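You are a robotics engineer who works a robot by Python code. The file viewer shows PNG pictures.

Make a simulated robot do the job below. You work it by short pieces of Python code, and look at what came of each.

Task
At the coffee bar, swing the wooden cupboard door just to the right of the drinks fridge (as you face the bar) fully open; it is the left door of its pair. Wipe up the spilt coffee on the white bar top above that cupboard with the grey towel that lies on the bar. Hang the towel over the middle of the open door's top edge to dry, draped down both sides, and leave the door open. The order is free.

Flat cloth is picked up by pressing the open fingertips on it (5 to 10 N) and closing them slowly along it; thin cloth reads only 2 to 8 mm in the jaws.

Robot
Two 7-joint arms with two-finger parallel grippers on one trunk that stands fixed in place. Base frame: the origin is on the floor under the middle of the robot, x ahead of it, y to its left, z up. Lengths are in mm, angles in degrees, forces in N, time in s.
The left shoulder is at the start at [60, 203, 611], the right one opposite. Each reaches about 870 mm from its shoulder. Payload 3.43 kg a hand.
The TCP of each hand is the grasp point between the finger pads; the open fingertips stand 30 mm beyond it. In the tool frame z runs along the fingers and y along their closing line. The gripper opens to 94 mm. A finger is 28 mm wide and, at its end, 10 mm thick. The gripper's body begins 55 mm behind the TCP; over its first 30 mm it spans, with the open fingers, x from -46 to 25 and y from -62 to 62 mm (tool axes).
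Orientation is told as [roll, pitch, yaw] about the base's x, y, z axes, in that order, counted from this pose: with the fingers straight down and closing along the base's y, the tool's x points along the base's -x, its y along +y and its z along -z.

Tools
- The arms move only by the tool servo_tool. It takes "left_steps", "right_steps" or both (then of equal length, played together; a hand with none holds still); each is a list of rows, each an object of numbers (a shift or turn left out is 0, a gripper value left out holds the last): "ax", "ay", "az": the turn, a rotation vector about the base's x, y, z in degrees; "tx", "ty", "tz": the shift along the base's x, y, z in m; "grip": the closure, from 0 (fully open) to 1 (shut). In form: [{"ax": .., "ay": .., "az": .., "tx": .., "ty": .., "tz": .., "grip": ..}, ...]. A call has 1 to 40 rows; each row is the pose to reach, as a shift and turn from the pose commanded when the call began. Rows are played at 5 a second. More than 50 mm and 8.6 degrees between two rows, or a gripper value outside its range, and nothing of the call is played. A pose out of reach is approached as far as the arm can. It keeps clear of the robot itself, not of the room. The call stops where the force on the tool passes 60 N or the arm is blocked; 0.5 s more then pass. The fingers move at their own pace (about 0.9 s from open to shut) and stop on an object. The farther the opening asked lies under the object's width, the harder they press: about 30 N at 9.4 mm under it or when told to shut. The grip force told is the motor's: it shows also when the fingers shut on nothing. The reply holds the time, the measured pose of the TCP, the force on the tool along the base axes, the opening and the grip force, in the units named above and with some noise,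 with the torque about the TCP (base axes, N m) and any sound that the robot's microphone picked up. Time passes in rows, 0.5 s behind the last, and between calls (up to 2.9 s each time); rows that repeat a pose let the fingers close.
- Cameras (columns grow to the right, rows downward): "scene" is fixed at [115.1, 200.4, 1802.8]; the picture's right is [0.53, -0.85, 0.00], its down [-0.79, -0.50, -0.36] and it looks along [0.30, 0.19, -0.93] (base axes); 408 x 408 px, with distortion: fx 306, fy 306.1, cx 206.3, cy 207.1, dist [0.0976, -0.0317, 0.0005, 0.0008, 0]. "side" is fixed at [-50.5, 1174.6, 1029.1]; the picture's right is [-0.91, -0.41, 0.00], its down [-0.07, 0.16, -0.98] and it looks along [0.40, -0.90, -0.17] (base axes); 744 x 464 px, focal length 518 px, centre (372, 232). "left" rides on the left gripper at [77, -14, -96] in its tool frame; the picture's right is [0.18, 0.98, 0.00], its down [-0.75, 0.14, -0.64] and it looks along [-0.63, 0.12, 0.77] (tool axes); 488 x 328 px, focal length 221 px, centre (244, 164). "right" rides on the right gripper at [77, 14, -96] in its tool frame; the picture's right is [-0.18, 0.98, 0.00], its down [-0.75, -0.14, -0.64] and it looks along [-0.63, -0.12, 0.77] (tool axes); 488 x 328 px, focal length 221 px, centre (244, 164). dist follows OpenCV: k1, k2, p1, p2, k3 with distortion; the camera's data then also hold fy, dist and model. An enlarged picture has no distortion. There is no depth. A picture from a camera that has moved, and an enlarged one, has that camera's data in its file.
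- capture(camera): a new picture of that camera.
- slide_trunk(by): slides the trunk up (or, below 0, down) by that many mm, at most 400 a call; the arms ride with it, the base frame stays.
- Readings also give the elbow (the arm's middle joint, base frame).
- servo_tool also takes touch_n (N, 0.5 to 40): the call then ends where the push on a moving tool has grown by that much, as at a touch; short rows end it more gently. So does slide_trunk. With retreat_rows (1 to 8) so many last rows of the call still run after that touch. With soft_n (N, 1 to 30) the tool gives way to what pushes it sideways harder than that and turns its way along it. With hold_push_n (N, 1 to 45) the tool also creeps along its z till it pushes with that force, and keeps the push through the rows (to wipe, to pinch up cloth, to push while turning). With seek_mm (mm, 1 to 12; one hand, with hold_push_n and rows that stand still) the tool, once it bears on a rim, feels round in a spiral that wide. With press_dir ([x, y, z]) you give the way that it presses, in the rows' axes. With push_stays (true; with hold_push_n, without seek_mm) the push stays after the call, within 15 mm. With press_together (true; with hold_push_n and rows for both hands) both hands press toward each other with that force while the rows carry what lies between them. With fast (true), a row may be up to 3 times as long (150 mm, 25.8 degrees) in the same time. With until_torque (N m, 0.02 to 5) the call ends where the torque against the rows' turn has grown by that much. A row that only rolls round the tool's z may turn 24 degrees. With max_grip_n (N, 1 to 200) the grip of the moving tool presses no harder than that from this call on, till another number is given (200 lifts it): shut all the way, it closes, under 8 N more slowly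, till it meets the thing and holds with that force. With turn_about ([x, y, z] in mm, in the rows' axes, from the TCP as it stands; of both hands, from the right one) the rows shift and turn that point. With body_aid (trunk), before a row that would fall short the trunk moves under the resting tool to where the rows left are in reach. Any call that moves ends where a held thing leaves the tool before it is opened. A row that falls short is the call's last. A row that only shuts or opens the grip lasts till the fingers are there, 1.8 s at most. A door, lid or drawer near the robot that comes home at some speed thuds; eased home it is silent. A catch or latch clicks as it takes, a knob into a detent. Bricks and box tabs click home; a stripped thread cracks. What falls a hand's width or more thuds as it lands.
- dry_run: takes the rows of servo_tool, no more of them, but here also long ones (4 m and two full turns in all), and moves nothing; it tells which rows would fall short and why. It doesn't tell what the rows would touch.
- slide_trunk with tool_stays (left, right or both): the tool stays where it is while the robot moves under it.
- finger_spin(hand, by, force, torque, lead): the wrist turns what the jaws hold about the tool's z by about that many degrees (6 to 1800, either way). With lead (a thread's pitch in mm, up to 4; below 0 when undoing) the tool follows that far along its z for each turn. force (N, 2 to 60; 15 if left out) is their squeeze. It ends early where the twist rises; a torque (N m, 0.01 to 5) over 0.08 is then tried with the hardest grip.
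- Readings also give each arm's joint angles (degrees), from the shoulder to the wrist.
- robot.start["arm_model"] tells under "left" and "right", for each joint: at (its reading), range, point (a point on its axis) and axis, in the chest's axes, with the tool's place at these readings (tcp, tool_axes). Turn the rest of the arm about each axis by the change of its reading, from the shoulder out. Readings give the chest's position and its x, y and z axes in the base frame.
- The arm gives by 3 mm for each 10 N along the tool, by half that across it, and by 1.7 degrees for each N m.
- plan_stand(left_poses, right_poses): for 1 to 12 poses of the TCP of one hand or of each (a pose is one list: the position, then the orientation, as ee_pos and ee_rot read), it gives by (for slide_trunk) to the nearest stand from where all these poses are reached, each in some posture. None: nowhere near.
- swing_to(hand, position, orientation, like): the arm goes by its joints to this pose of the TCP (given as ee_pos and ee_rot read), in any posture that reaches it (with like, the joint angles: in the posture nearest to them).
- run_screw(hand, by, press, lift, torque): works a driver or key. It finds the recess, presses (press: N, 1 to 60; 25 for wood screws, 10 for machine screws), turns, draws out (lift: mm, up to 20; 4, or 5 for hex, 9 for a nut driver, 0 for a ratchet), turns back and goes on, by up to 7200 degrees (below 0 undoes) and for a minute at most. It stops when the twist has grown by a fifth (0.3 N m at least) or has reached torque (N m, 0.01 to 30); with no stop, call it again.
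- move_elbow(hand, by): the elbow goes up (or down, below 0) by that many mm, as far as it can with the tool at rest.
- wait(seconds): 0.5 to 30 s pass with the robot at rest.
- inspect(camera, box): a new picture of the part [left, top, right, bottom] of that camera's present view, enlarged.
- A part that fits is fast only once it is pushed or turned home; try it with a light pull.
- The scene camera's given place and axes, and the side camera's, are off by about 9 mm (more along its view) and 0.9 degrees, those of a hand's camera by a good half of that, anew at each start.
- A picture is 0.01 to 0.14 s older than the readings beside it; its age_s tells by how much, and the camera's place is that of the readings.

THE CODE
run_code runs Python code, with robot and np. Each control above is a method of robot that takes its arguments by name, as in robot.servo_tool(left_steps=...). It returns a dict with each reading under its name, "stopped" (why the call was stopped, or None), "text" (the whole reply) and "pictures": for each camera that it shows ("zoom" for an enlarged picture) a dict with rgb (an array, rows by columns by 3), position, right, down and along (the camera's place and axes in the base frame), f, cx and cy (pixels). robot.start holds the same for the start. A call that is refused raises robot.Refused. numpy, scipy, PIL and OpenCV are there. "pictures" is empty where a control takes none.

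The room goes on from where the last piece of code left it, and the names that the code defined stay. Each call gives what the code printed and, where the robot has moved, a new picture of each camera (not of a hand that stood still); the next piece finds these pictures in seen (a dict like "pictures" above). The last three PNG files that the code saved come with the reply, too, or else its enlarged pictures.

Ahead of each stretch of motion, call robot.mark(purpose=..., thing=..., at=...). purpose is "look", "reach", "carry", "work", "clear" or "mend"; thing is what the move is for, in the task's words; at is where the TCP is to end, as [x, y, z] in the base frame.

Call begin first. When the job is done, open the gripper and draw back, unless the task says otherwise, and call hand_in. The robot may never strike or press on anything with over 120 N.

Request:
begin()

```text
The code runs in /workdir/runs/start0.
t: 0.0
left_ee_pos: [425.0, 202.2, 887.6]
left_ee_rot: [0.0, 0.0, 0.0]
left_ft_force: [-0.1, 0.3, -0.2]
left_wrist_torque: [-0.03, -0.02, -0.01]
left_grip_width: 94.0
left_grip_force: 0.0
left_joint angles: [-23.1, 10.4, 2.0, 64.4, -20.2, 112.4, 18.4]
left_elbow: [148.4, 280.4, 936.8]
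right_ee_pos: [427.4, -202.1, 859.2]
right_ee_rot: [0.0, 0.1, 0.0]
right_ft_force: [0.0, -0.9, -0.5]
right_wrist_torque: [0.0, -0.03, 0.01]
right_grip_width: 94.2
right_grip_force: 0.1
right_joint angles: [-25.2, 8.3, -2.5, 72.2, -19.0, 106.4, 18.4]
right_elbow: [137.3, -282.6, 936.3]
trunk travel left (down, up): [-166.0, 84.0]
chest position: [3.6, 0.8, 617.6]
chest axes: [[1.0, 0.0, -0.0065], [0.0, 1.0, 0.0], [0.0065, 0.0, 1.0]]
at 0 s; pictures: scene, right, left, side
```

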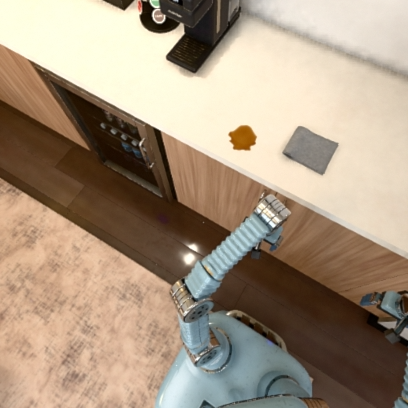

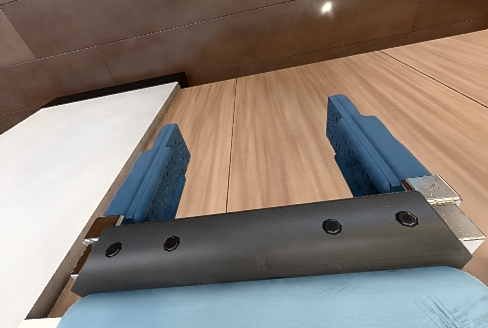

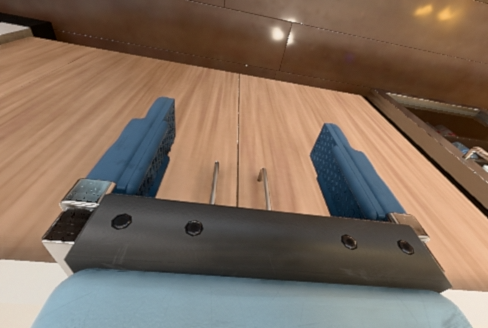

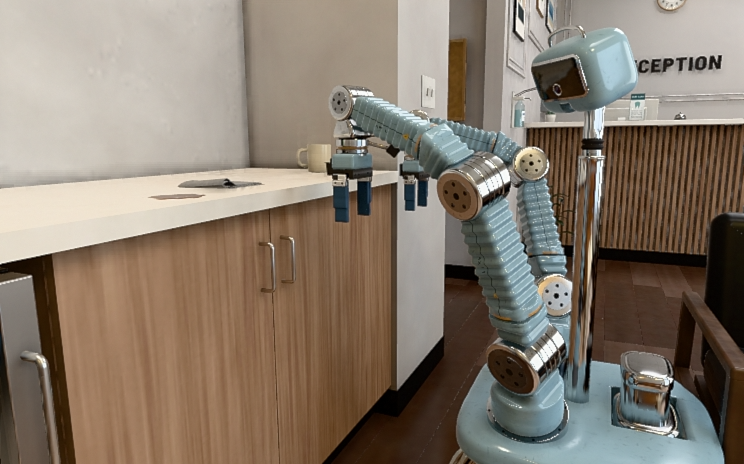

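```python
import json
S=robot.start
for k,v in S.items():
    if k not in('pictures','text'): print(k, v)
for c,p in S['pictures'].items():
    print(c,{k:(v if k!='rgb' else v.shape) for k,v in p.items()})
from PIL import Image
r=robot.inspect(camera='scene',box=[200,90,360,250]); Image.fromarray(r['pictures']['zoom']['rgb']).save('a.png'); print(r['text'], {k:(v if k!='rgb' else v.shape) for k,v in r['pictures']['zoom'].items()}); Z1=r['pictures']['zoom']
r=robot.inspect(camera='side',box=[130,150,330,310]); Image.fromarray(r['pictures']['zoom']['rgb']).save('b.png'); Z2=r['pictures']['zoom']
r=robot.inspect(camera='scene',box=[0,0,408,408]); Image.fromarray(r['pictures']['zoom']['rgb']).save('c.png'); Z3=r['pictures']['zoom']
```

```text
stopped None
t 0.0
left_ee_pos [425.0, 202.2, 887.6]
left_ee_rot [0.0, 0.0, 0.0]
left_ft_force [-0.1, 0.3, -0.2]
left_wrist_torque [-0.03, -0.02, -0.01]
left_grip_width 94.0
left_grip_force 0.0
left_joint angles [-23.1, 10.4, 2.0, 64.4, -20.2, 112.4, 18.4]
left_elbow [148.4, 280.4, 936.8]
right_ee_pos [427.4, -202.1, 859.2]
right_ee_rot [0.0, 0.1, 0.0]
right_ft_force [0.0, -0.9, -0.5]
right_wrist_torque [0.0, -0.03, 0.01]
right_grip_width 94.2
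right_grip_force 0.1
right_joint angles [-25.2, 8.3, -2.5, 72.2, -19.0, 106.4, 18.4]
right_elbow [137.3, -282.6, 936.3]
trunk travel left (down, up) [-166.0, 84.0]
chest position [3.6, 0.8, 617.6]
chest axes [[1.0, 0.0, -0.0065], [0.0, 1.0, 0.0], [0.0065, 0.0, 1.0]]
arm_model {'left': {'at': [-23.08, 10.4, 1.96, 64.37, -20.17, 112.43, 18.41], 'range': [[-129.0, 129.0], [-84.0, 118.0], [-147.0, 147.0], [2.0, 147.0], [-164.0, 164.0], [-115.0, 115.0], [-172.0, 172.0]], 'point': [[57.1, 147.3, -157.8], [56.1, 202.8, -5.8], [72.5, 230.7, 92.0], [143.5, 279.2, 319.3], [223.1, 265.7, 390.6], [411.1, 202.8, 475.0], [411.9, 202.8, 405.0]], 'axis': [[-0.0061, 0.3429, 0.9394], [0.3941, 0.8642, -0.3129], [-0.1599, -0.2708, -0.9493], [0.4249, 0.8491, -0.3138], [-0.8725, 0.2918, -0.3919], [0.3157, 0.9489, 0.0036], [-0.0117, 0.0001, 0.9999]], 'slides': [False, False, False, False, False, False, False], 'tcp': [413.5, 202.8, 270.0], 'tool_axes': [[-0.9999, -0.0001, -0.0117], [-0.0001, 1.0, -0.0001], [0.0117, -0.0001, -0.9999]]}, 'right': {'at': [-25.24, 8.31, -2.47, 72.19, -18.98, 106.35, 18.41], 'range': [[-129.0, 129.0], [-84.0, 118.0], [-147.0, 147.0], [2.0, 147.0], [-164.0, 164.0], [-115.0, 115.0], [-172.0, 172.0]], 'point': [[57.1, -147.3, -157.8], [56.1, -202.8, -5.8], [68.9, -231.8, 92.2], [132.1, -284.5, 320.8], [218.2, -268.1, 383.5], [413.6, -202.8, 446.5], [414.4, -202.8, 376.5]], 'axis': [[0.0061, 0.3429, -0.9394], [-0.4284, 0.8497, 0.3074], [0.1245, -0.2814, 0.9515], [-0.3894, 0.8681, 0.3078], [0.907, 0.3031, 0.2924], [-0.316, 0.9488, -0.0035], [0.0119, 0.0003, -0.9999]], 'slides': [False, False, False, False, False, False, False], 'tcp': [416.1, -202.8, 241.5], 'tool_axes': [[-0.9999, -0.0002, -0.0119], [-0.0002, 1.0, 0.0003], [0.0119, 0.0003, -0.9999]]}}
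scene {'position': array([ 115.1,  200.4, 1802.8]), 'right': array([ 0.5316, -0.847 ,  0.    ]), 'down': array([-0.7917, -0.4969, -0.3555]), 'along': array([ 0.3011,  0.189 , -0.9347]), 'f': 306.0, 'cx': 206.3, 'cy': 207.1, 'fy': 306.1, 'dist': array([ 0.0976, -0.0317,  0.0005,  0.0008,  0.    ]), 'model': 'radial', 'age_s': 0.031, 'rgb': (408, 408, 3)}
right {'position': array([ 349.8, -188.1,  956.4]), 'right': array([1.842e-01, 9.828e-01, 8.000e-04]), 'down': array([ 0.7551, -0.1421,  0.6401]), 'along': array([ 0.6293, -0.1173, -0.7683]), 'f': 220.6, 'cx': 244.0, 'cy': 164.0, 'age_s': 0.032, 'rgb': (328, 488, 3)}
left {'position': array([347. , 189.1, 984.6]), 'right': array([-1.831e-01,  9.831e-01, -2.000e-04]), 'down': array([0.7544, 0.1406, 0.6412]), 'along': array([ 0.6304,  0.1172, -0.7674]), 'f': 220.6, 'cx': 244.0, 'cy': 164.0, 'age_s': 0.028, 'rgb': (328, 488, 3)}
side {'position': array([ -50.5, 1174.6, 1029.1]), 'right': array([-0.9125, -0.409 ,  0.    ]), 'down': array([-0.0709,  0.1582, -0.9849]), 'along': array([ 0.4028, -0.8987, -0.1733]), 'f': 518.2, 'cx': 372.0, 'cy': 232.0, 'age_s': 0.044, 'rgb': (464, 744, 3)}
2.58 times; it has an f, cx and cy of its own {'position': array([ 115.1,  200.4, 1802.8]), 'right': array([ 0.5316, -0.847 ,  0.    ]), 'down': array([-0.7917, -0.4969, -0.3555]), 'along': array([ 0.3011,  0.189 , -0.9347]), 'f': 788.3, 'cx': 18.5, 'cy': 297.6, 'age_s': 0.031, 'rgb': (408, 408, 3)}
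at 0 s; pictures: a.png, b.png, c.png
```

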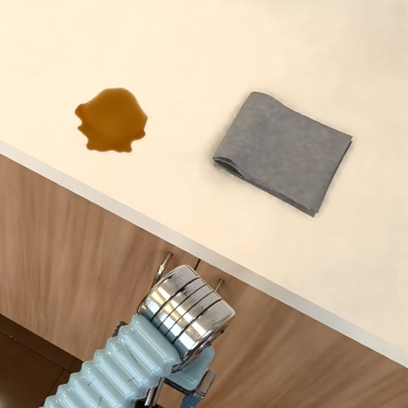

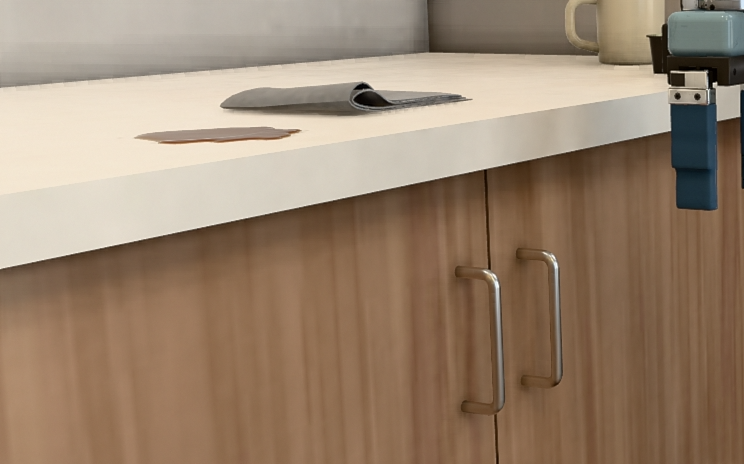

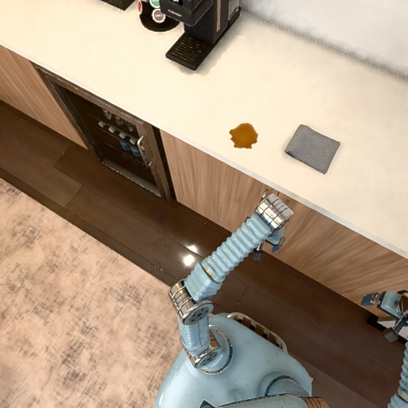

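```python
import cv2
from scipy.spatial.transform import Rotation as Rot
def ray(p,u,v):
    if 'dist' in p and p['dist'] is not None:
        K=np.array([[p['f'],0,p['cx']],[0,p.get('fy',p['f']),p['cy']],[0,0,1]])
        x,y=cv2.undistortPoints(np.array([[[u,v]]],float),K,np.array(p['dist']))[0,0]
    else:
        x=(u-p['cx'])/p['f'];y=(v-p['cy'])/p['f']
    d=np.array(p['right'])*x+np.array(p['down'])*y+np.array(p['along'])
    return np.array(p['position'],float),d/np.linalg.norm(d)
def onp(p,u,v,ax,val):
    o,d=ray(p,u,v); return o+d*(val-o[ax])/d[ax]
def tri(*obs):
    A=np.zeros((3,3));b=np.zeros(3);rs=[]
    for p,u,v in obs:
        o,d=ray(p,u,v);M=np.eye(3)-np.outer(d,d);A+=M;b+=M@o;rs.append((o,M))
    X=np.linalg.solve(A,b)
    return X.round(1),[round(float(np.linalg.norm(M@(X-o))),1) for o,M in rs]
def proj(p,X):
    d=np.array(X,float)-p['position']
    x=d@p['right']/(d@p['along']);y=d@p['down']/(d@p['along'])
    if 'dist' in p:
        k1,k2,p1,p2,k3=p['dist'];r2=x*x+y*y;f=1+k1*r2+k2*r2*r2
        x,y=x*f+2*p1*x*y+p2*(r2+2*x*x),y*f+p1*(r2+2*y*y)+2*p2*x*y
    return np.array([p['cx']+p['f']*x,p['cy']+p['f']*y])
def zoom(cam,box,name=None,scale=1):
    z=robot.inspect(camera=cam,box=box)['pictures']['zoom']
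    if name:
        im=Image.fromarray(z['rgb'])
        if scale!=1: im=im.resize((im.width*scale,im.height*scale),Image.LANCZOS)
        im.save(name)
    return z
P0=S['pictures']
Zt=zoom('scene',[275,115,345,185],'a.png',2)
Zl=zoom('left',[190,140,290,220],'b.png',2)
Zs=zoom('side',[145,160,269,230],'c.png')
```

```text
at 0 s; pictures: a.png, b.png, c.png
```

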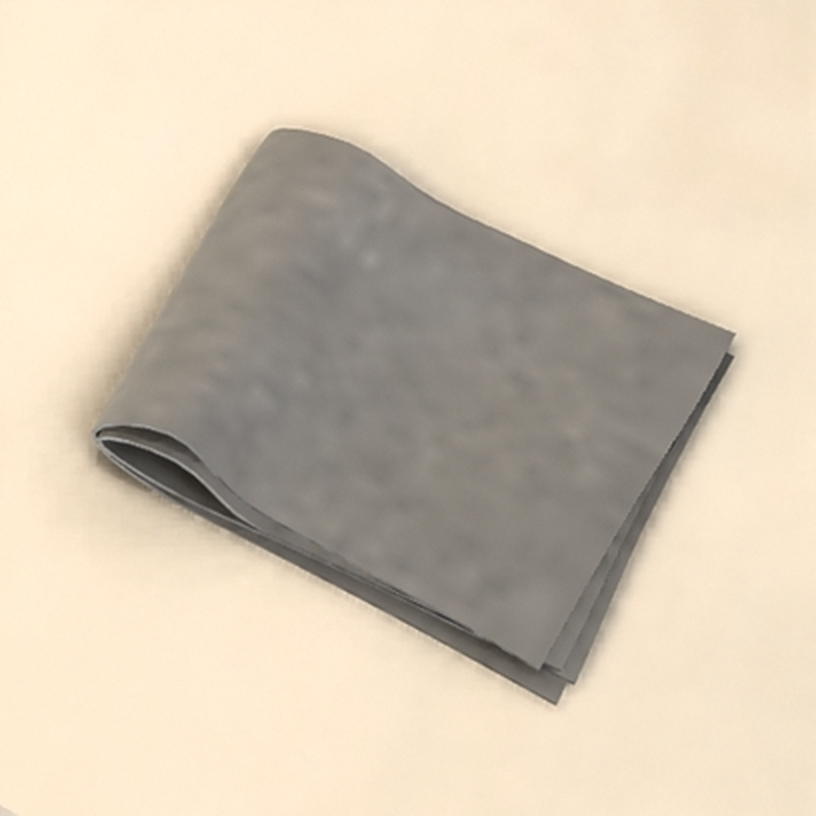

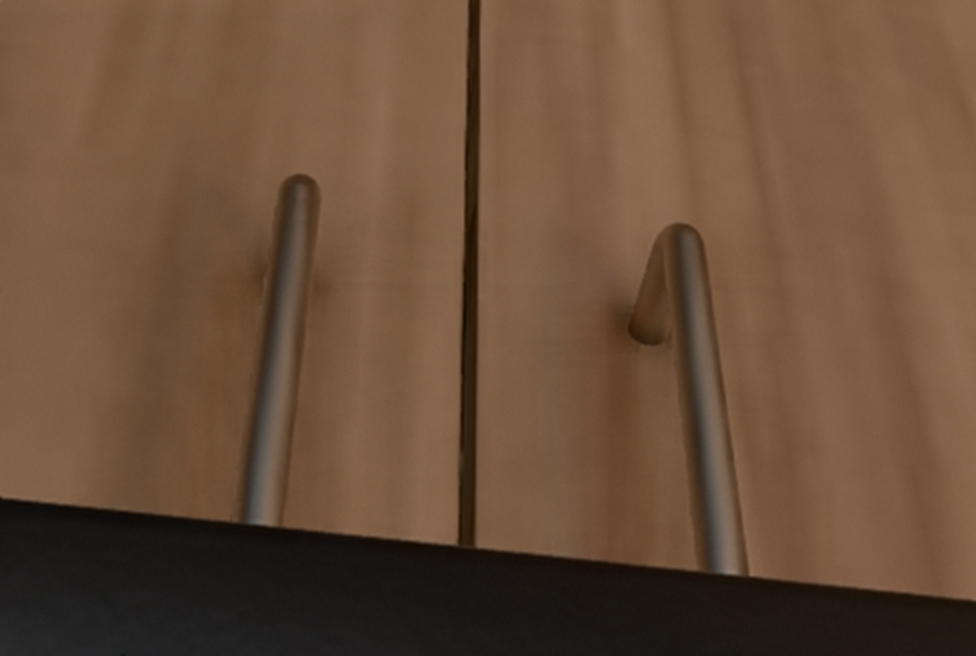

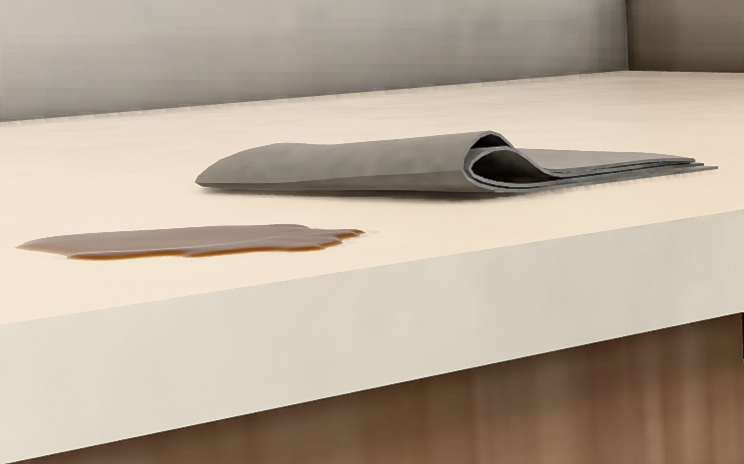

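```python
print('towel front right bottom corner',tri((Zt,557/2,703/2),(Zs,718,167)))
print('towel front fold',tri((Zt,97/2,436/2),(Zs,464,168)))
print('towel back fold',tri((Zt,272/2,131/2),(Zs,196,181)))
print('left handle low base',tri((Zl,648/2,330/2),(Z2,465,407)))
print('left handle low corner',tri((Zl,680/2,238/2),(Z2,496,407)))
print('right handle low corner',tri((Zl,299/2,188/2),(Z2,554,381)))
print('left handle top base',tri((Z1,170,254),(Z2,459,272)))
print('right handle top base',tri((Z1,221,280),(Z2,520,254)))
for z in (900,910,920,930):
    print(z,'edge', onp(Z1,0,141,2,z).round(),onp(Z1,408,355,2,z).round(),onp(Z2,0,195,2,z).round(),onp(Z2,660,92,2,z).round(), 'spill',onp(Z1,112,120,2,z).round(),onp(Zs,190,241,2,z).round())
Za=zoom('side',[0,230,200,464],'a.png')
Zb=zoom('scene',[120,110,240,230],'b.png',2)
Zc=zoom('left',[220,40,488,220],'c.png',2)
```

```text
towel front right bottom corner (array([694.5, 128.7, 921.5]), [9.2, 9.2])
towel front fold (array([698.5, 274.3, 930.5]), [11.3, 11.3])
towel back fold (array([822.6, 278.8, 921.3]), [11.2, 11.2])
left handle low base (array([617.1, 268.3, 702. ]), [4.5, 4.5])
left handle low corner (array([588. , 268.3, 705.2]), [5.3, 5.3])
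right handle low corner (array([588. , 189. , 705.9]), [4.9, 4.9])
left handle top base (array([612.8, 264.3, 805.2]), [10.6, 10.6])
right handle top base (array([613.5, 185.6, 806.2]), [8.8, 8.8])
900 edge [581. 522. 900.] [591. -49. 900.] [732. 561. 900.] [ 755. -287.  900.] spill [688. 412. 900.] [866. 253. 900.]
910 edge [576. 518. 910.] [586. -47. 910.] [672. 609. 910.] [ 692. -174.  910.] spill [682. 410. 910.] [795. 325. 910.]
920 edge [571. 515. 920.] [580. -44. 920.] [611. 656. 920.] [630. -61. 920.] spill [676. 408. 920.] [724. 396. 920.]
930 edge [566. 511. 930.] [575. -41. 930.] [550. 704. 930.] [568.  52. 930.] spill [669. 405. 930.] [653. 467. 930.]
at 0 s; pictures: a.png, b.png, c.png
```

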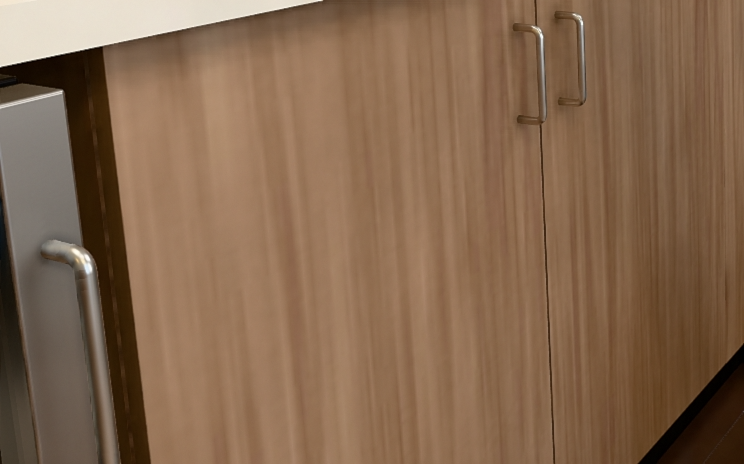

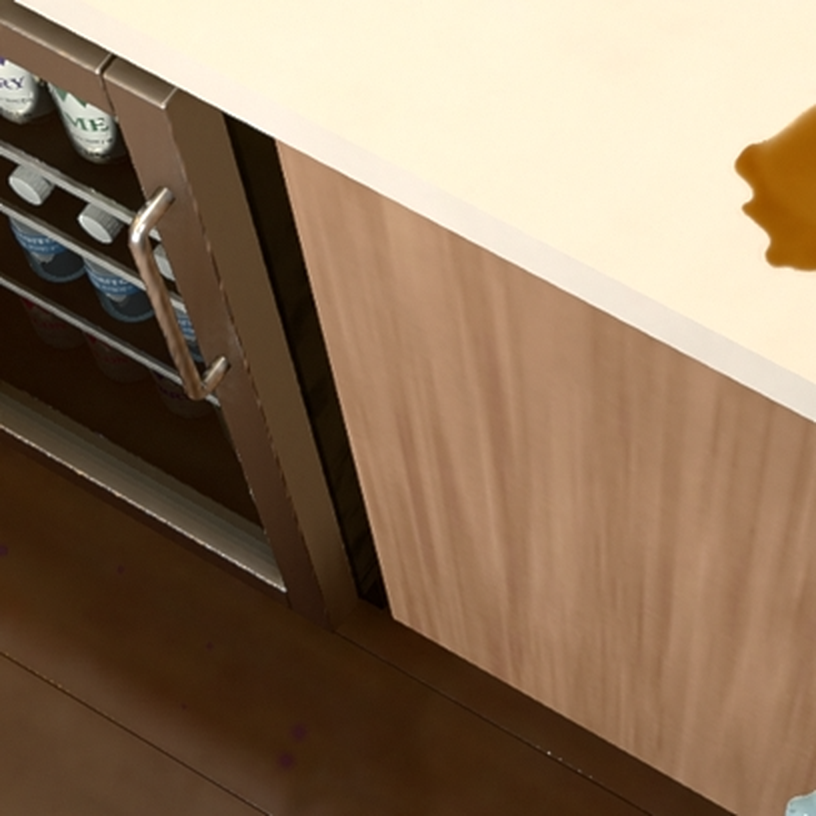

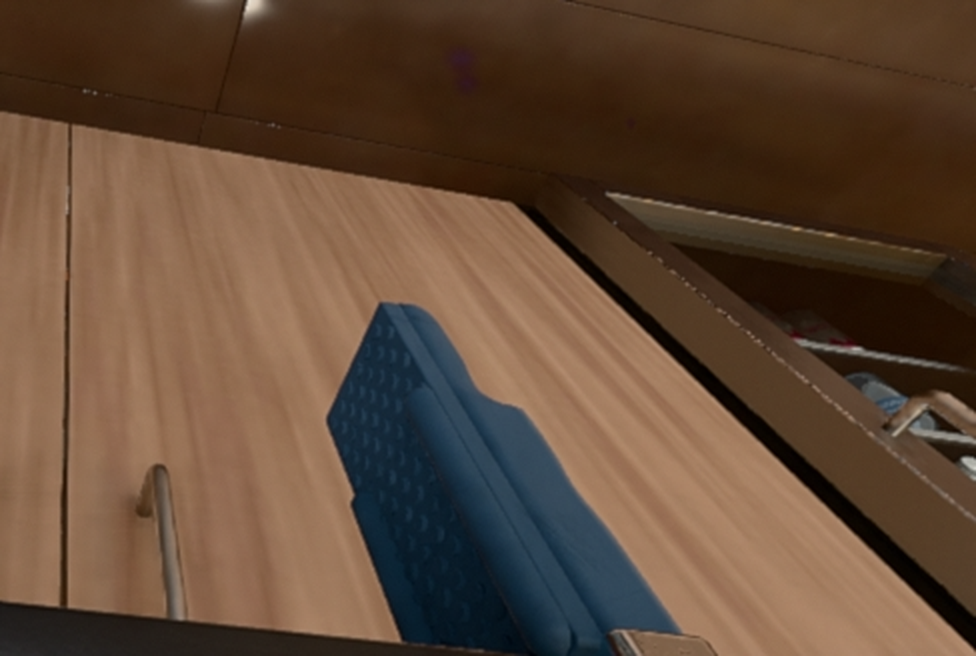

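```python
Zf=zoom('side',[320,160,444,237],'a.png',2)
Zg=zoom('scene',[235,180,315,270],'b.png',2)
Zh=zoom('scene',[338,275,408,345],'c.png',2)
print('hinge bottom corner',tri((Zb,394/2,618/2),(Zc,514/2,203/2)))
print('fridge bottom corner',tri((Zb,331/2,629/2),(Zc,548/2,173/2)))
print('fridge handle low',tri((Zb,222/2,364/2),(Zc,890/2,430/2)))
print('fridge handle top',tri((Zb,165/2,195/2),(Za,46,250)))
print('fridge handle top corner',tri((Zb,138/2,235/2),(Za,85,262)))
print('fridge top corner',tri((Zb,163/2,108/2),(Za,63,91)))
```

```text
hinge bottom corner (array([588.8, 682.4, 183.6]), [6.3, 6.3])
fridge bottom corner (array([572.1, 744.5, 112.8]), [6.8, 6.8])
fridge handle low (array([566.3, 765.5, 570.9]), [5.3, 5.3])
fridge handle top (array([580.7, 789.1, 757.1]), [17.2, 17.2])
fridge handle top corner (array([550.5, 786.3, 754.2]), [15.7, 15.7])
fridge top corner (array([581.1, 768.7, 854.6]), [15.9, 15.9])
at 0 s; pictures: a.png, b.png, c.png
```

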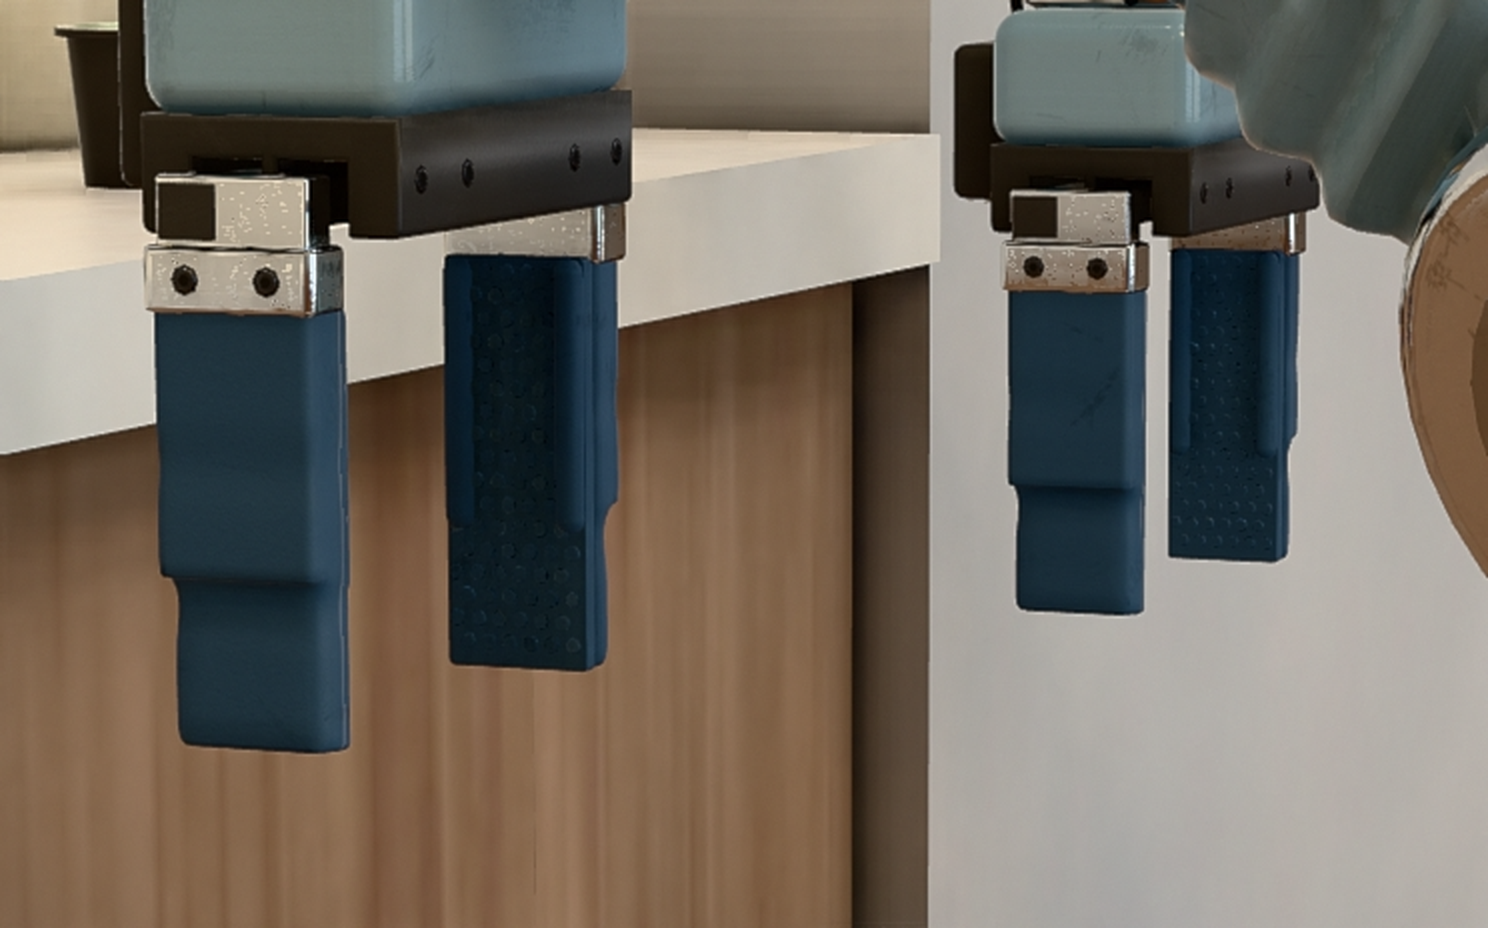

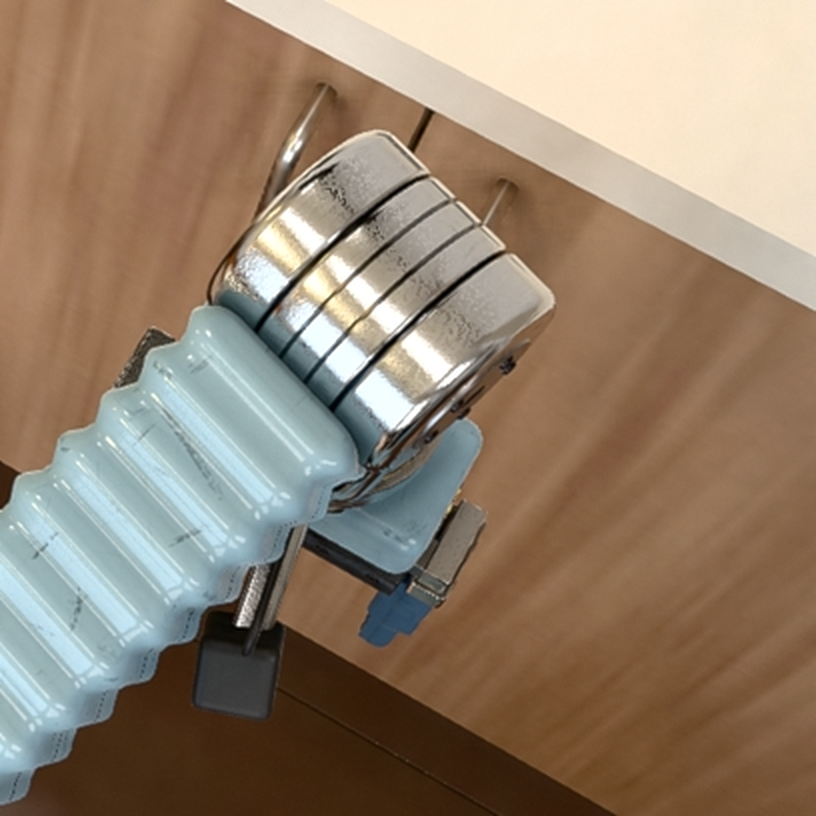

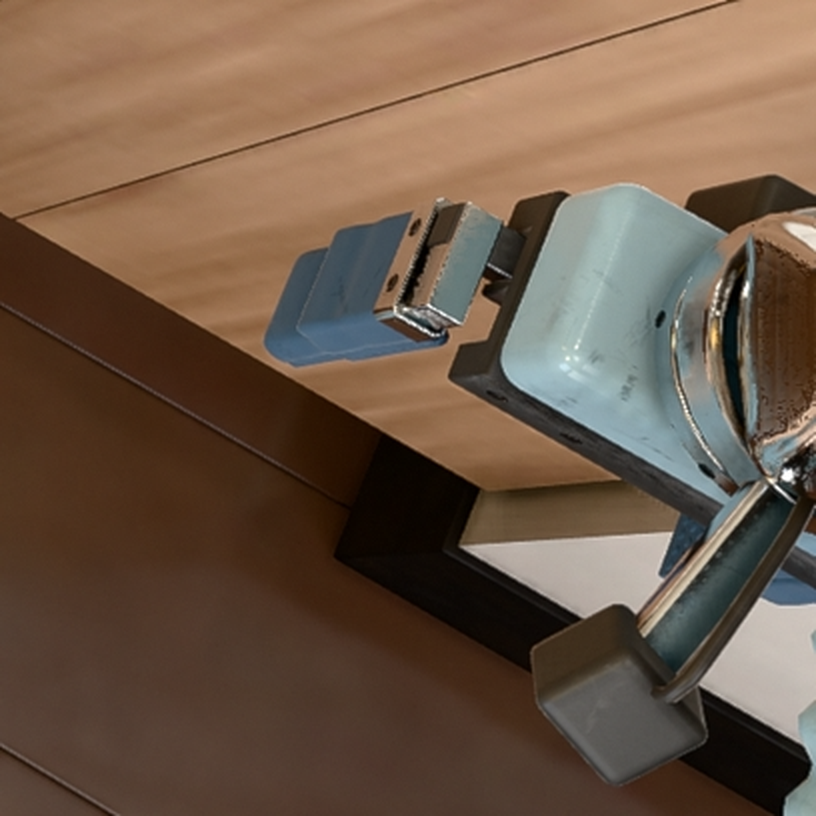

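```python
from scipy.optimize import least_squares
def corr(p,c):
    q=dict(p); R=np.stack([p['right'],p['down'],p['along']],1)
    R2=R@Rot.from_rotvec(np.radians(c[3:])).as_matrix()
    q['position']=np.array(p['position'])+R@c[:3]
    q['right'],q['down'],q['along']=R2.T
    return q
cams=['scene','side','left','right']
F0={'scene':306,'side':518.2,'left':220.6,'right':220.6}
known=[('side',Zf,260,333.5,[425,155.2,857.6]),('side',Zf,127.5,374,[425,259.2,857.6]),('side',Zf,611.5,279.5,[427.4,-249.1,829.2]),('side',Zf,537.5,306,[427.4,-145.1,829.2]),
('scene',Zh,140.5,150,[427.4,-145.5,829.5]),('scene',Zg,186,320.5,[411,150,857.6]),
('left',Zc,191.5,151.5,[411,249.2,857.6]),('left',Zc,164,209,[439,249.2,857.6]),('left',P0['left'],174.5,98,[411,155.2,857.6]),
('right',P0['right'],329,96,[413.4,-155.1,829.2]),('right',P0['right'],177,124,[413.4,-249.1,829.2])]
pts={'tw1':[('scene',Zt,278.5,351.5),('side',Zs,718,167)],
'tw2':[('scene',Zt,48.5,218),('side',Zs,464,168)],
'hl_lb':[('left',Zl,324,165),('side',Z2,465,407)],
'hl_lc':[('left',Zl,340,119),('side',Z2,496,407)],
'hr_lc':[('left',Zl,149.5,94),('side',Z2,554,381)],
'hl_tb':[('scene',Zg,164,45),('side',Z2,459,272)],
'hr_tb':[('scene',Zg,254.5,92.5),('side',Z2,520,254)],
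'hb':[('scene',Zb,197,309),('left',Zc,257,101.5)],
'fb':[('scene',Zb,165.5,314.5),('left',Zc,274,86.5)],
'fhl':[('scene',Zb,111,182),('left',Zc,445,215)],
'fht':[('scene',Zb,82.5,97.5),('side',Za,46,250)],
'fhtc':[('scene',Zb,69,117.5),('side',Za,85,262)],
'ftc':[('scene',Zb,81.5,54),('side',Za,63,91)],
'gap2':[('scene',Zh,8,109),('right',P0['right'],236.5,78.5)],
'gap1':[('left',Zc,35,62.5),('right',P0['right'],380,50.5)],
'endb':[('scene',Zh,240,245),('right',P0['right'],181,88.5),('side',P0['side'],391,386)],
}
# structure: yaw, xd(door plane), xc(counter front), zt, zb, zdb, ygap, yh
lines=[ # cam,pic,u,v,line
('scene',Zb,8,0,'ct'),('scene',Zb,408,192,'ct'),('scene',Zg,163,0,'ct'),('scene',Zg,408,129,'ct'),('side',Zs,0,326,'ct'),('side',Zs,744,209,'ct'),('side',Zf,0,140,'ct'),('side',Zf,465,67,'ct'),
('scene',Zb,408,211,'cb'),('scene',Zb,57,27,'cb'),('scene',Zg,112,0,'cb'),('scene',Zg,408,155,'cb'),('side',Za,0,67,'cb'),('side',Zs,744,312,'cb'),('side',Zf,0,227,'cb'),('side',Zf,465,131,'cb'),
('scene',Zb,197,309,'db'),('scene',Zb,368,408,'db'),('scene',Zg,308,408,'db'),('scene',Zh,8,109,'db'),('scene',Zh,240,245,'db'),('left',Zc,35,62.5,'db'),('left',Zc,257,101.5,'db'),('side',Za,640,464,'db'),('side',Za,744,342,'db'),('right',P0['right'],236.5,78.5,'db'),('right',P0['right'],380,50.5,'db'),
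('left',Zc,35,62.5,'gap'),('left',Zl,233.5,270,'gap'),('side',Z2,485.5,172,'gap'),('side',Za,553.5,460,'gap'),('scene',Zg,214,56,'gap'),('right',P0['right'],380,50.5,'gap'),('right',P0['right'],487,108,'gap'),
('scene',Zb,138,69,'hinge'),('scene',Zb,197,309,'hinge'),('side',Za,103,48,'hinge'),('side',Za,151,464,'hinge'),('left',Zc,257,101.5,'hinge'),('left',Zc,488,316,'hinge')]
pn=list(pts)
def unpack(x):
    C={c:x[6*i:6*i+6] for i,c in enumerate(cams)}
    return C,x[24:32],{n:x[32+3*i:35+3*i] for i,n in enumerate(pn)}
def res(x):
    C,st,PP=unpack(x); r=[]
    for c in cams:
        s=1 if c in('scene','side') else .55
        r+=list(C[c][:3]/(np.array([5,5,8])*s))+list(C[c][3:]/(.55*s))
    for c,p,u,v,X in known:
        r+=list((proj(corr(p,C[c]),X)-[u,v])*F0[c]/p['f']/(.4 if c in('scene','side') else 1.5))
    for n in pn:
        for c,p,u,v in pts[n]:
            r+=list((proj(corr(p,C[c]),PP[n])-[u,v])*F0[c]/p['f']/.5)
    yaw,xd,xc,zt,zb,zdb,yg,yh=st
    ey=np.array([-np.sin(np.radians(yaw)),np.cos(np.radians(yaw)),0]);ez=np.array([0,0,1.]);ex=np.cross(ey,ez)
    L={'ct':([xc,230,zt],ey),'cb':([xc,230,zb],ey),'db':([xd,230,zdb],ey),'gap':(np.array([xd,230,0])+ey*(yg-230),ez),'hinge':(np.array([xd,230,0])+ey*(yh-230),ez)}
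    for c,p,u,v,l in lines:
        o,d=ray(corr(p,C[c]),u,v);a,e=L[l];n=np.cross(np.array(a)-o,e);n/=np.linalg.norm(n)
        r.append(n@d*F0[c]/.5)
    for n in('hl_lb','hl_tb','hr_tb','hb','gap1','gap2','endb'): r.append((PP[n]-[xd,230,0])@ex/1.5)
    r.append((PP['tw1'][2]-zt-1)/1)
    return np.array(r)
x0=np.r_[np.zeros(24),[0,612,585,922,882,110,228,700],np.concatenate([tri(*[o[1:] for o in pts[n]])[0] for n in pn])]
sol=least_squares(res,x0,loss='soft_l1')
C,st,PP=unpack(sol.x)
np.set_printoptions(suppress=True,precision=2,linewidth=150)
print(C);print(st);print(PP);print(res(sol.x).round(1))
cov=np.linalg.inv(sol.jac.T@sol.jac);print(np.sqrt(np.diag(cov))[24:32])
```

```text
{'scene': array([  3.14,  -0.4 , -11.9 ,   0.77,  -0.28,   0.68]), 'side': array([ 2.53,  7.4 , 10.87, -0.15, -0.03,  0.22]), 'left': array([-5.16,  2.13,  3.66,  0.12,  0.2 ,  0.71]), 'right': array([-4.94,  0.97,  4.  , -0.12, -0.25, -0.13])}
[  0.18 620.58 594.21 913.46 877.76 123.97 224.71 722.36]
{'tw1': array([702.28, 125.44, 914.35]), 'tw2': array([706.59, 272.46, 925.22]), 'hl_lb': array([620.22, 264.24, 695.14]), 'hl_lc': array([590.97, 264.44, 698.09]), 'hr_lc': array([591.12, 184.53, 697.65]), 'hl_tb': array([620.28, 264.52, 799.27]), 'hr_tb': array([620.51, 184.48, 798.93]), 'hb': array([618.92, 720.92, 128.56]), 'fb': array([599.82, 784.36,  60.93]), 'fhl': array([590.47, 793.72, 553.59]), 'fht': array([588.35, 793.  , 759.4 ]), 'fhtc': array([556.62, 790.12, 756.14]), 'ftc': array([588.62, 770.9 , 855.66]), 'gap2': array([ 622.22, -275.93,  126.21]), 'gap1': array([620.31, 223.89, 128.27]), 'endb': array([ 622.19, -494.18,  120.5 ])}
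[ 0.6 -0.1 -1.5  1.4 -0.5  1.2  0.5  1.5  1.4 -0.3 -0.1  0.4 -1.9  0.8  0.8  0.4  0.7  2.3 -1.8  0.4  0.9 -0.4 -0.8 -0.4 -0.2 -0.4 -0.3  0.1  0.2
 -0.3  0.   0.   0.2 -0.4 -0.2  0.2 -0.3 -1.  -0.8  0.7  0.2 -0.4 -0.3  0.8  0.1 -0.5 -0.   0.2 -0.1 -0.2 -0.  -0.2  0.1  0.1 -0.1 -0.  -0.1 -0.
  0.1  0.6  0.6  0.5  0.1  0.6  0.7  0.5  0.1  0.2 -0.2 -0.   0.1  0.4 -0.3 -0.1 -0.2  0.  -0.1  0.1 -0.1  0.2 -0.   0.2  0.6 -0.8  0.1 -0.4 -0.1
 -1.   0.2  0.1  0.   0.3 -0.1 -0.   0.   0.1 -0.  -0.   0.   0.1  0.   0.   0.2 -0.2 -0.1  0.5 -0.  -0.  -0.2  0.2 -0.5  0.1 -7.5  0.2  0.3 -0.2
 -0.1  0.1  0.1  0.2  0.2  0.2  0.   0.1  0.1 -0.3 -0.  -0.1  0.5 -0.1 -0.3  0.3 -0.6  0.7  0.4 -1.4  0.4  0.4  0.2  0.6  0.  -0.4 -0.1 -0.6 -0.2
  0.8  0.4  0.5 -0.   0.1  0.1 -3.  -0.2 -0.1 -0.1 -0.1 -0.2  0.  -0.5 -0.1]
[0.18 1.6  1.54 0.91 0.93 5.14 1.28 3.47]
at 0 s; pictures: none, as the robot has not moved
```

```python
R0=np.diag([-1.,1,-1])
def Rm(rpy): return Rot.from_euler('xyz',rpy,degrees=True).as_matrix()@R0
def rpy(R): return Rot.from_matrix(R@R0.T).as_euler('xyz',degrees=True)
cmd={'p':np.array(S['left_ee_pos']),'R':Rm(S['left_ee_rot'])}
def rows_for(poses,base=None):
    b=base or cmd; out=[]
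    for q in poses:
        p,R=q[0],q[1]; d=(np.array(p)-b['p'])/1000; a=Rot.from_matrix(R@b['R'].T).as_rotvec(degrees=True)
        r=dict(tx=float(d[0]),ty=float(d[1]),tz=float(d[2]),ax=float(a[0]),ay=float(a[1]),az=float(a[2]))
        if len(q)>2 and q[2] is not None: r['grip']=float(q[2])
        out.append(r)
    return out
H=np.array([625.,720]);hb=np.array([588.,264.4])
def handle(th,z=748):
    c,s=np.cos(np.radians(-th)),np.sin(np.radians(-th)); d=hb-H
    return np.array([H[0]+c*d[0]-s*d[1],H[1]+s*d[0]+c*d[1],z])
def hp(th,psi,pit,z=748,off=12):
    R=Rm([0,-90+pit,psi]); return handle(th,z)-R[:,2]*off,R
for pit in (0,20):
  for name,psif in (('0',lambda t:0),('dip',lambda t:-30*np.sin(np.radians(min(t,90))*2))):
    poses=[hp(0,0,pit,off=80)]+[hp(t,psif(t),pit) for t in range(0,111,5)]
    r=robot.dry_run(left_steps=rows_for(poses)); print(pit,name,r['text'])
print(r.keys())
sc=corr(P0['scene'],C['scene'])
for z in (200,300,400): print(z,[onp(sc,u,v,2,z).round() for u,v in((236,311),(213,315),(283,340),(165,375))])
```

```text
0 0 left hand would fall short: row 5, 6, 7, 8, 9, 10, 11, 12, 13, 14, 15, 23, 24 (row 5: joint 4 at its end (1 is at the shoulder); short by 7.0 mm and 0.0 degrees; no clear posture reaches the last pose from here; with body_aid the robot looks for a place from which the rows are in reach)
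0 dip left hand would fall short: row 23, 24 (row 23: the arm is stretched; short by 30.0 mm and 0.0 degrees; no clear posture reaches the last pose from here; with body_aid the robot looks for a place from which the rows are in reach)
20 0 left hand would fall short: row 22, 23, 24 (row 22: the arm is stretched; short by 12.0 mm and 0.0 degrees; no clear posture reaches the last pose from here; with body_aid the robot looks for a place from which the rows are in reach)
20 dip left hand would fall short: row 22, 23, 24 (row 22: the arm is stretched; short by 12.0 mm and 0.0 degrees; no clear posture reaches the last pose from here; with body_aid the robot looks for a place from which the rows are in reach)
dict_keys(['stopped', 'text', 'left hand would fall short', 'pictures'])
200 [array([256., 128., 200.]), array([181., 215., 200.]), array([ 263., -122.,  200.]), array([-150.,  272.,  200.])]
300 [array([247., 132., 300.]), array([176., 214., 300.]), array([ 253., -103.,  300.]), array([-134.,  268.,  300.])]
400 [array([238., 136., 400.]), array([172., 213., 400.]), array([244., -83., 400.]), array([-117.,  263.,  400.])]
at 0 s; pictures: scene, side
```

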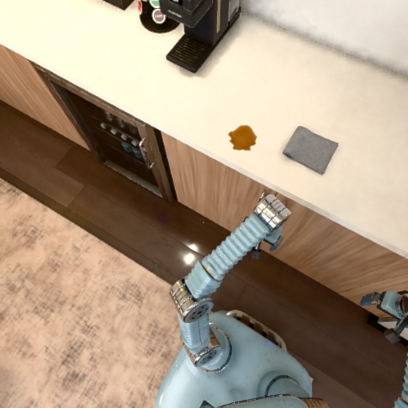

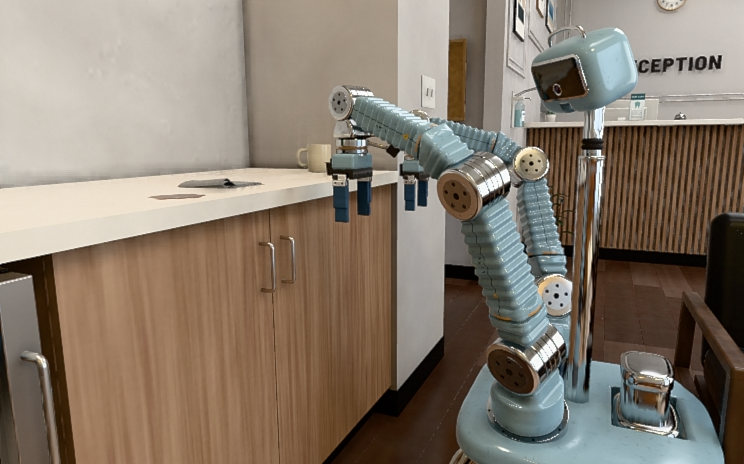

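```python
from scipy.spatial.transform import Slerp
last={'r':S}
def upd(r,show=True):
    last['r']=r
    cmd['p']=np.array(r['left_ee_pos'],float);cmd['R']=Rm(r['left_ee_rot'])
    if show: print('\n'.join(l for l in r['text'].split('\n') if not l.startswith(('right_','chest axes'))))
    return r
def gw(w): return 1-w/94.
def line(p1,R1,g1=None,n=None,p0=None,Ra=None,g0=None,vmax=40,amax=7.5):
    p0=cmd['p'] if p0 is None else np.array(p0,float); Ra=cmd['R'] if Ra is None else Ra
    p1=np.array(p1,float); ang=np.degrees(Rot.from_matrix(R1@Ra.T).magnitude())
    if n is None: n=max(3,int(np.ceil(1.5*max(np.linalg.norm(p1-p0)/vmax,ang/amax))))
    if g0 is None: g0=float(np.clip(gw(last['r']['left_grip_width']),0,1))
    sl=Slerp([0,1],Rot.from_matrix([Ra,R1]));o=[]
    for i in range(1,n+1):
        t=i/n;s=min(1,t*t*(3-2*t))
        o.append((p0+(p1-p0)*s,sl(s).as_matrix(),None if g1 is None else g0+(g1-g0)*s))
    return o
def go(poses,show=True,**k): return upd(robot.servo_tool(left_steps=rows_for(poses),**k),show)
def dry(poses): print(robot.dry_run(left_steps=rows_for(poses))['text'])
p,R=hp(0,0,20,off=70)
poses=line(p,R,gw(46))
robot.mark(purpose='reach',thing='cupboard door handle',at=[float(v) for v in hp(0,0,20,off=10)[0]])
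r=go(poses)
pl=corr(robot.capture(camera='left')['pictures']['left'],C['left'])
for n in ('hl_lb','hl_lc','hr_lc','hl_tb','hr_tb'): print(n,proj(pl,PP[n]))
Zq=zoom('side',[230,210,380,310],'a.png')
Image.fromarray(pl['rgb']).resize((976,656),Image.LANCZOS).save('b.png')
```

```text
t: 4.1
left_ee_pos: [520.0, 264.5, 772.5]
left_ee_rot: [0.4, -69.7, -0.5]
left_ft_force: [-0.8, -1.0, -0.5]
left_wrist_torque: [-0.04, 0.0, -0.04]
left_grip_width: 47.0
left_grip_force: 0.0
left_joint angles: [-3.7, -12.2, 0.6, 128.5, -123.7, 12.8, 106.8]
left_elbow: [22.8, 321.2, 931.1]
left joints allow a turn about the tool's z of: [320.0, -80.0]
trunk travel left (down, up): [-166.0, 84.0]
chest position: [3.5, 0.9, 617.6]
hl_lb [254.09  35.8 ]
hl_lc [258.1   32.14]
hr_lc [145.49   8.57]
hl_tb [236.32 151.51]
hr_tb [154.52 139.95]
at 4 s; pictures: scene, left, side, a.png, b.png
```

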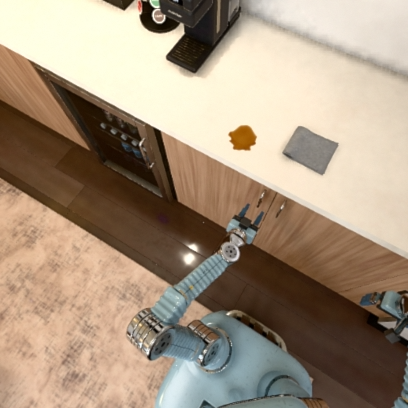

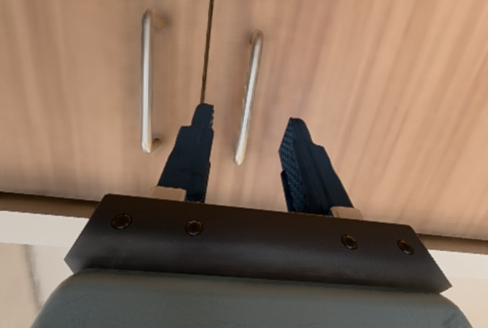

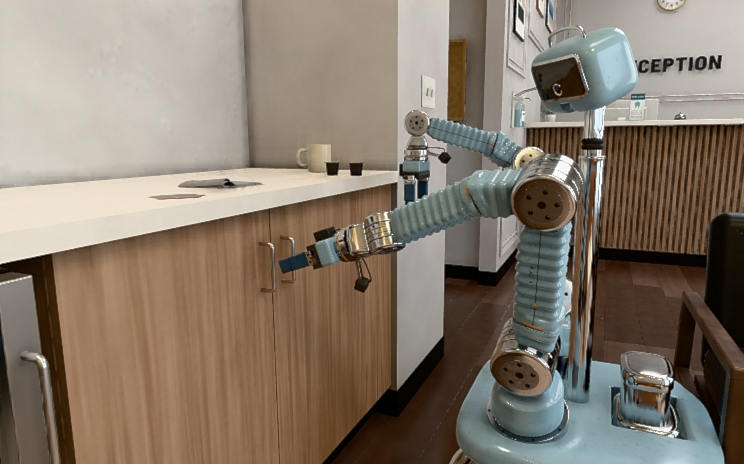

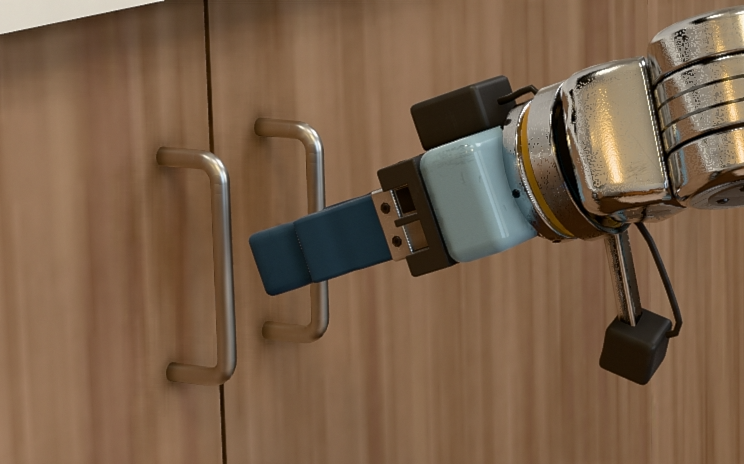

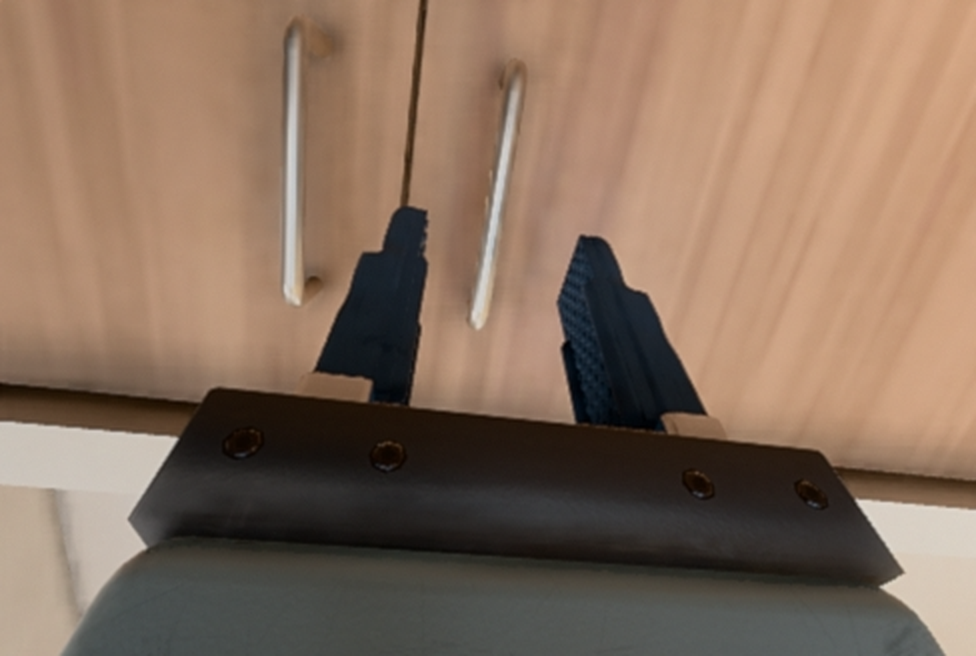

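```python
zq=corr(Zq,C['side'])
print(onp(zq,224,270,1,264.4),onp(zq,215,270,1,264.4),onp(zq,233,270,1,264.4),onp(zq,161,157,1,264.4))
print('tip',onp(zq,256,266,1,264.5+33), cmd['p']+cmd['R'][:,2]*30)
print('door top', onp(pl,20,193,0,620.5),onp(pl,450,237,0,620.5))
AM=S['arm_model']['left']
def fk(q,chest=np.array([3.5,.9,617.6])):
    R=np.eye(3);t=np.zeros(3);P=[]
    for a,p,q0,qq in zip(AM['axis'],AM['point'],AM['at'],q):
        p=np.array(p);P.append(R@p+t);Rj=Rot.from_rotvec(np.array(a)*np.radians(qq-q0)).as_matrix()
        t=t+R@(p-Rj@p);R=R@Rj
    A=np.array(S['chest axes']).T
    return A@(R@AM['tcp']+t)+chest,A@R@np.array(AM['tool_axes']).T,[A@p+chest for p in P]
def ik(q,p,R):
    q=np.array(q,float)
    for it in range(40):
        a,b,_=fk(q);e=np.r_[p-a,200*Rot.from_matrix(R@b.T).as_rotvec()]
        if np.linalg.norm(e)<.3:break
        J=np.zeros((6,7))
        for j in range(7):
            qq=q.copy();qq[j]+=.1;a2,b2,_=fk(qq);J[:,j]=np.r_[a2-a,200*Rot.from_matrix(b2@b.T).as_rotvec()]/.1
        dq=J.T@np.linalg.solve(J@J.T+.01*np.eye(6),e);q+=dq*min(1,5/np.abs(dq).max())
    return q
for name,psif in (('0',lambda t:0),('dip',lambda t:-25*np.sin(np.radians(min(t,90))*2))):
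    q=last['r']['left_joint angles'];print(name)
    for t in range(0,100,5):
        q=ik(q,*hp(t,psif(t),20))
        if t%10==0: print(t,q.round(),fk(q)[2][3].round(),fk(q)[2][5].round())
    dry([hp(t,psif(t),20) for t in range(0,106,3)])
```

```text
[588.6  264.4  748.31] [593.62 264.4  747.81] [583.6  264.4  748.81] [621.38 264.4  799.1 ]
tip [548.05 297.5  761.82] [548.14 264.46 762.09]
door top [620.5   55.37 872.9 ] [620.5  550.71 873.32]
0
0 [  -8.   -1.   -6.  120. -138.   14.  121.] [ 91. 321. 935.] [384. 264. 822.]
10 [  -7.  -14.   -5.  133. -137.   13.  118.] [ 10. 329. 929.] [305. 278. 822.]
20 [   0.  -29.   -5.  141. -136.    5.  113.] [-76. 314. 909.] [230. 304. 822.]
30 [   9.  -43.  -10.  144. -139.  -10.  109.] [-144.  274.  881.] [161. 344. 822.]
40 [  14.  -50.  -21.  142. -146.  -25.  105.] [-179.  244.  858.] [100. 395. 822.]
50 [  15.  -52.  -34.  134. -152.  -38.  101.] [-189.  244.  848.] [ 48. 455. 822.]
60 [  10.  -49.  -46.  121. -156.  -47.   97.] [-186.  272.  844.] [  8. 524. 822.]
70 [   0.  -46.  -59.  106. -158.  -56.   95.] [-172.  319.  839.] [-20. 599. 822.]
80 [ -15.  -43.  -73.   88. -160.  -64.   95.] [-148.  379.  824.] [-34. 677. 822.]
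90 [ -36.  -43.  -87.   64. -165.  -73.   98.] [-106.  448.  790.] [-35. 757. 822.]
left hand would fall short: row 35, 36 (row 35: the arm is stretched; short by 23.0 mm and 0.0 degrees; no clear posture reaches the last pose from here; it does with the tool turned by [10.0, 0.0, 28.0] degrees about the base axes; with body_aid the robot looks for a place from which the rows are in reach)
dip
0 [  -8.   -1.   -6.  120. -138.   14.  121.] [ 91. 321. 935.] [384. 264. 822.]
10 [ -21.  -16.  -22.  131. -166.    4.  139.] [  7. 353. 918.] [308. 308. 822.]
20 [ -26.  -33.  -31.  136. -173.   -9.  134.] [-76. 390. 869.] [238. 361. 822.]
30 [ -24.  -47.  -35.  135. -177.  -26.  128.] [-143.  399.  812.] [176. 419. 822.]
40 [ -22.  -57.  -40.  129. -180.  -43.  123.] [-183.  393.  768.] [118. 480. 822.]
50 [ -21.  -62.  -44.  119. -183.  -57.  119.] [-202.  388.  742.] [ 67. 540. 822.]
60 [ -22.  -63.  -49.  107. -185.  -66.  116.] [-203.  393.  731.] [ 22. 599. 822.]
70 [ -26.  -62.  -54.   94. -187.  -71.  114.] [-192.  409.  729.] [-12. 655. 822.]
80 [ -31.  -59.  -59.   80. -190.  -73.  113.] [-168.  434.  730.] [-32. 707. 822.]
90 [ -41.  -57.  -66.   64. -193.  -73.  114.] [-130.  467.  730.] [-35. 757. 822.]
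left hand would fall short: row 35, 36 (row 35: the arm is stretched; short by 23.0 mm and 0.0 degrees; no clear posture reaches the last pose from here; it does with the tool turned by [10.0, 0.0, 28.0] degrees about the base axes; with body_aid the robot looks for a place from which the rows are in reach)
at 4 s; pictures: scene, side
```

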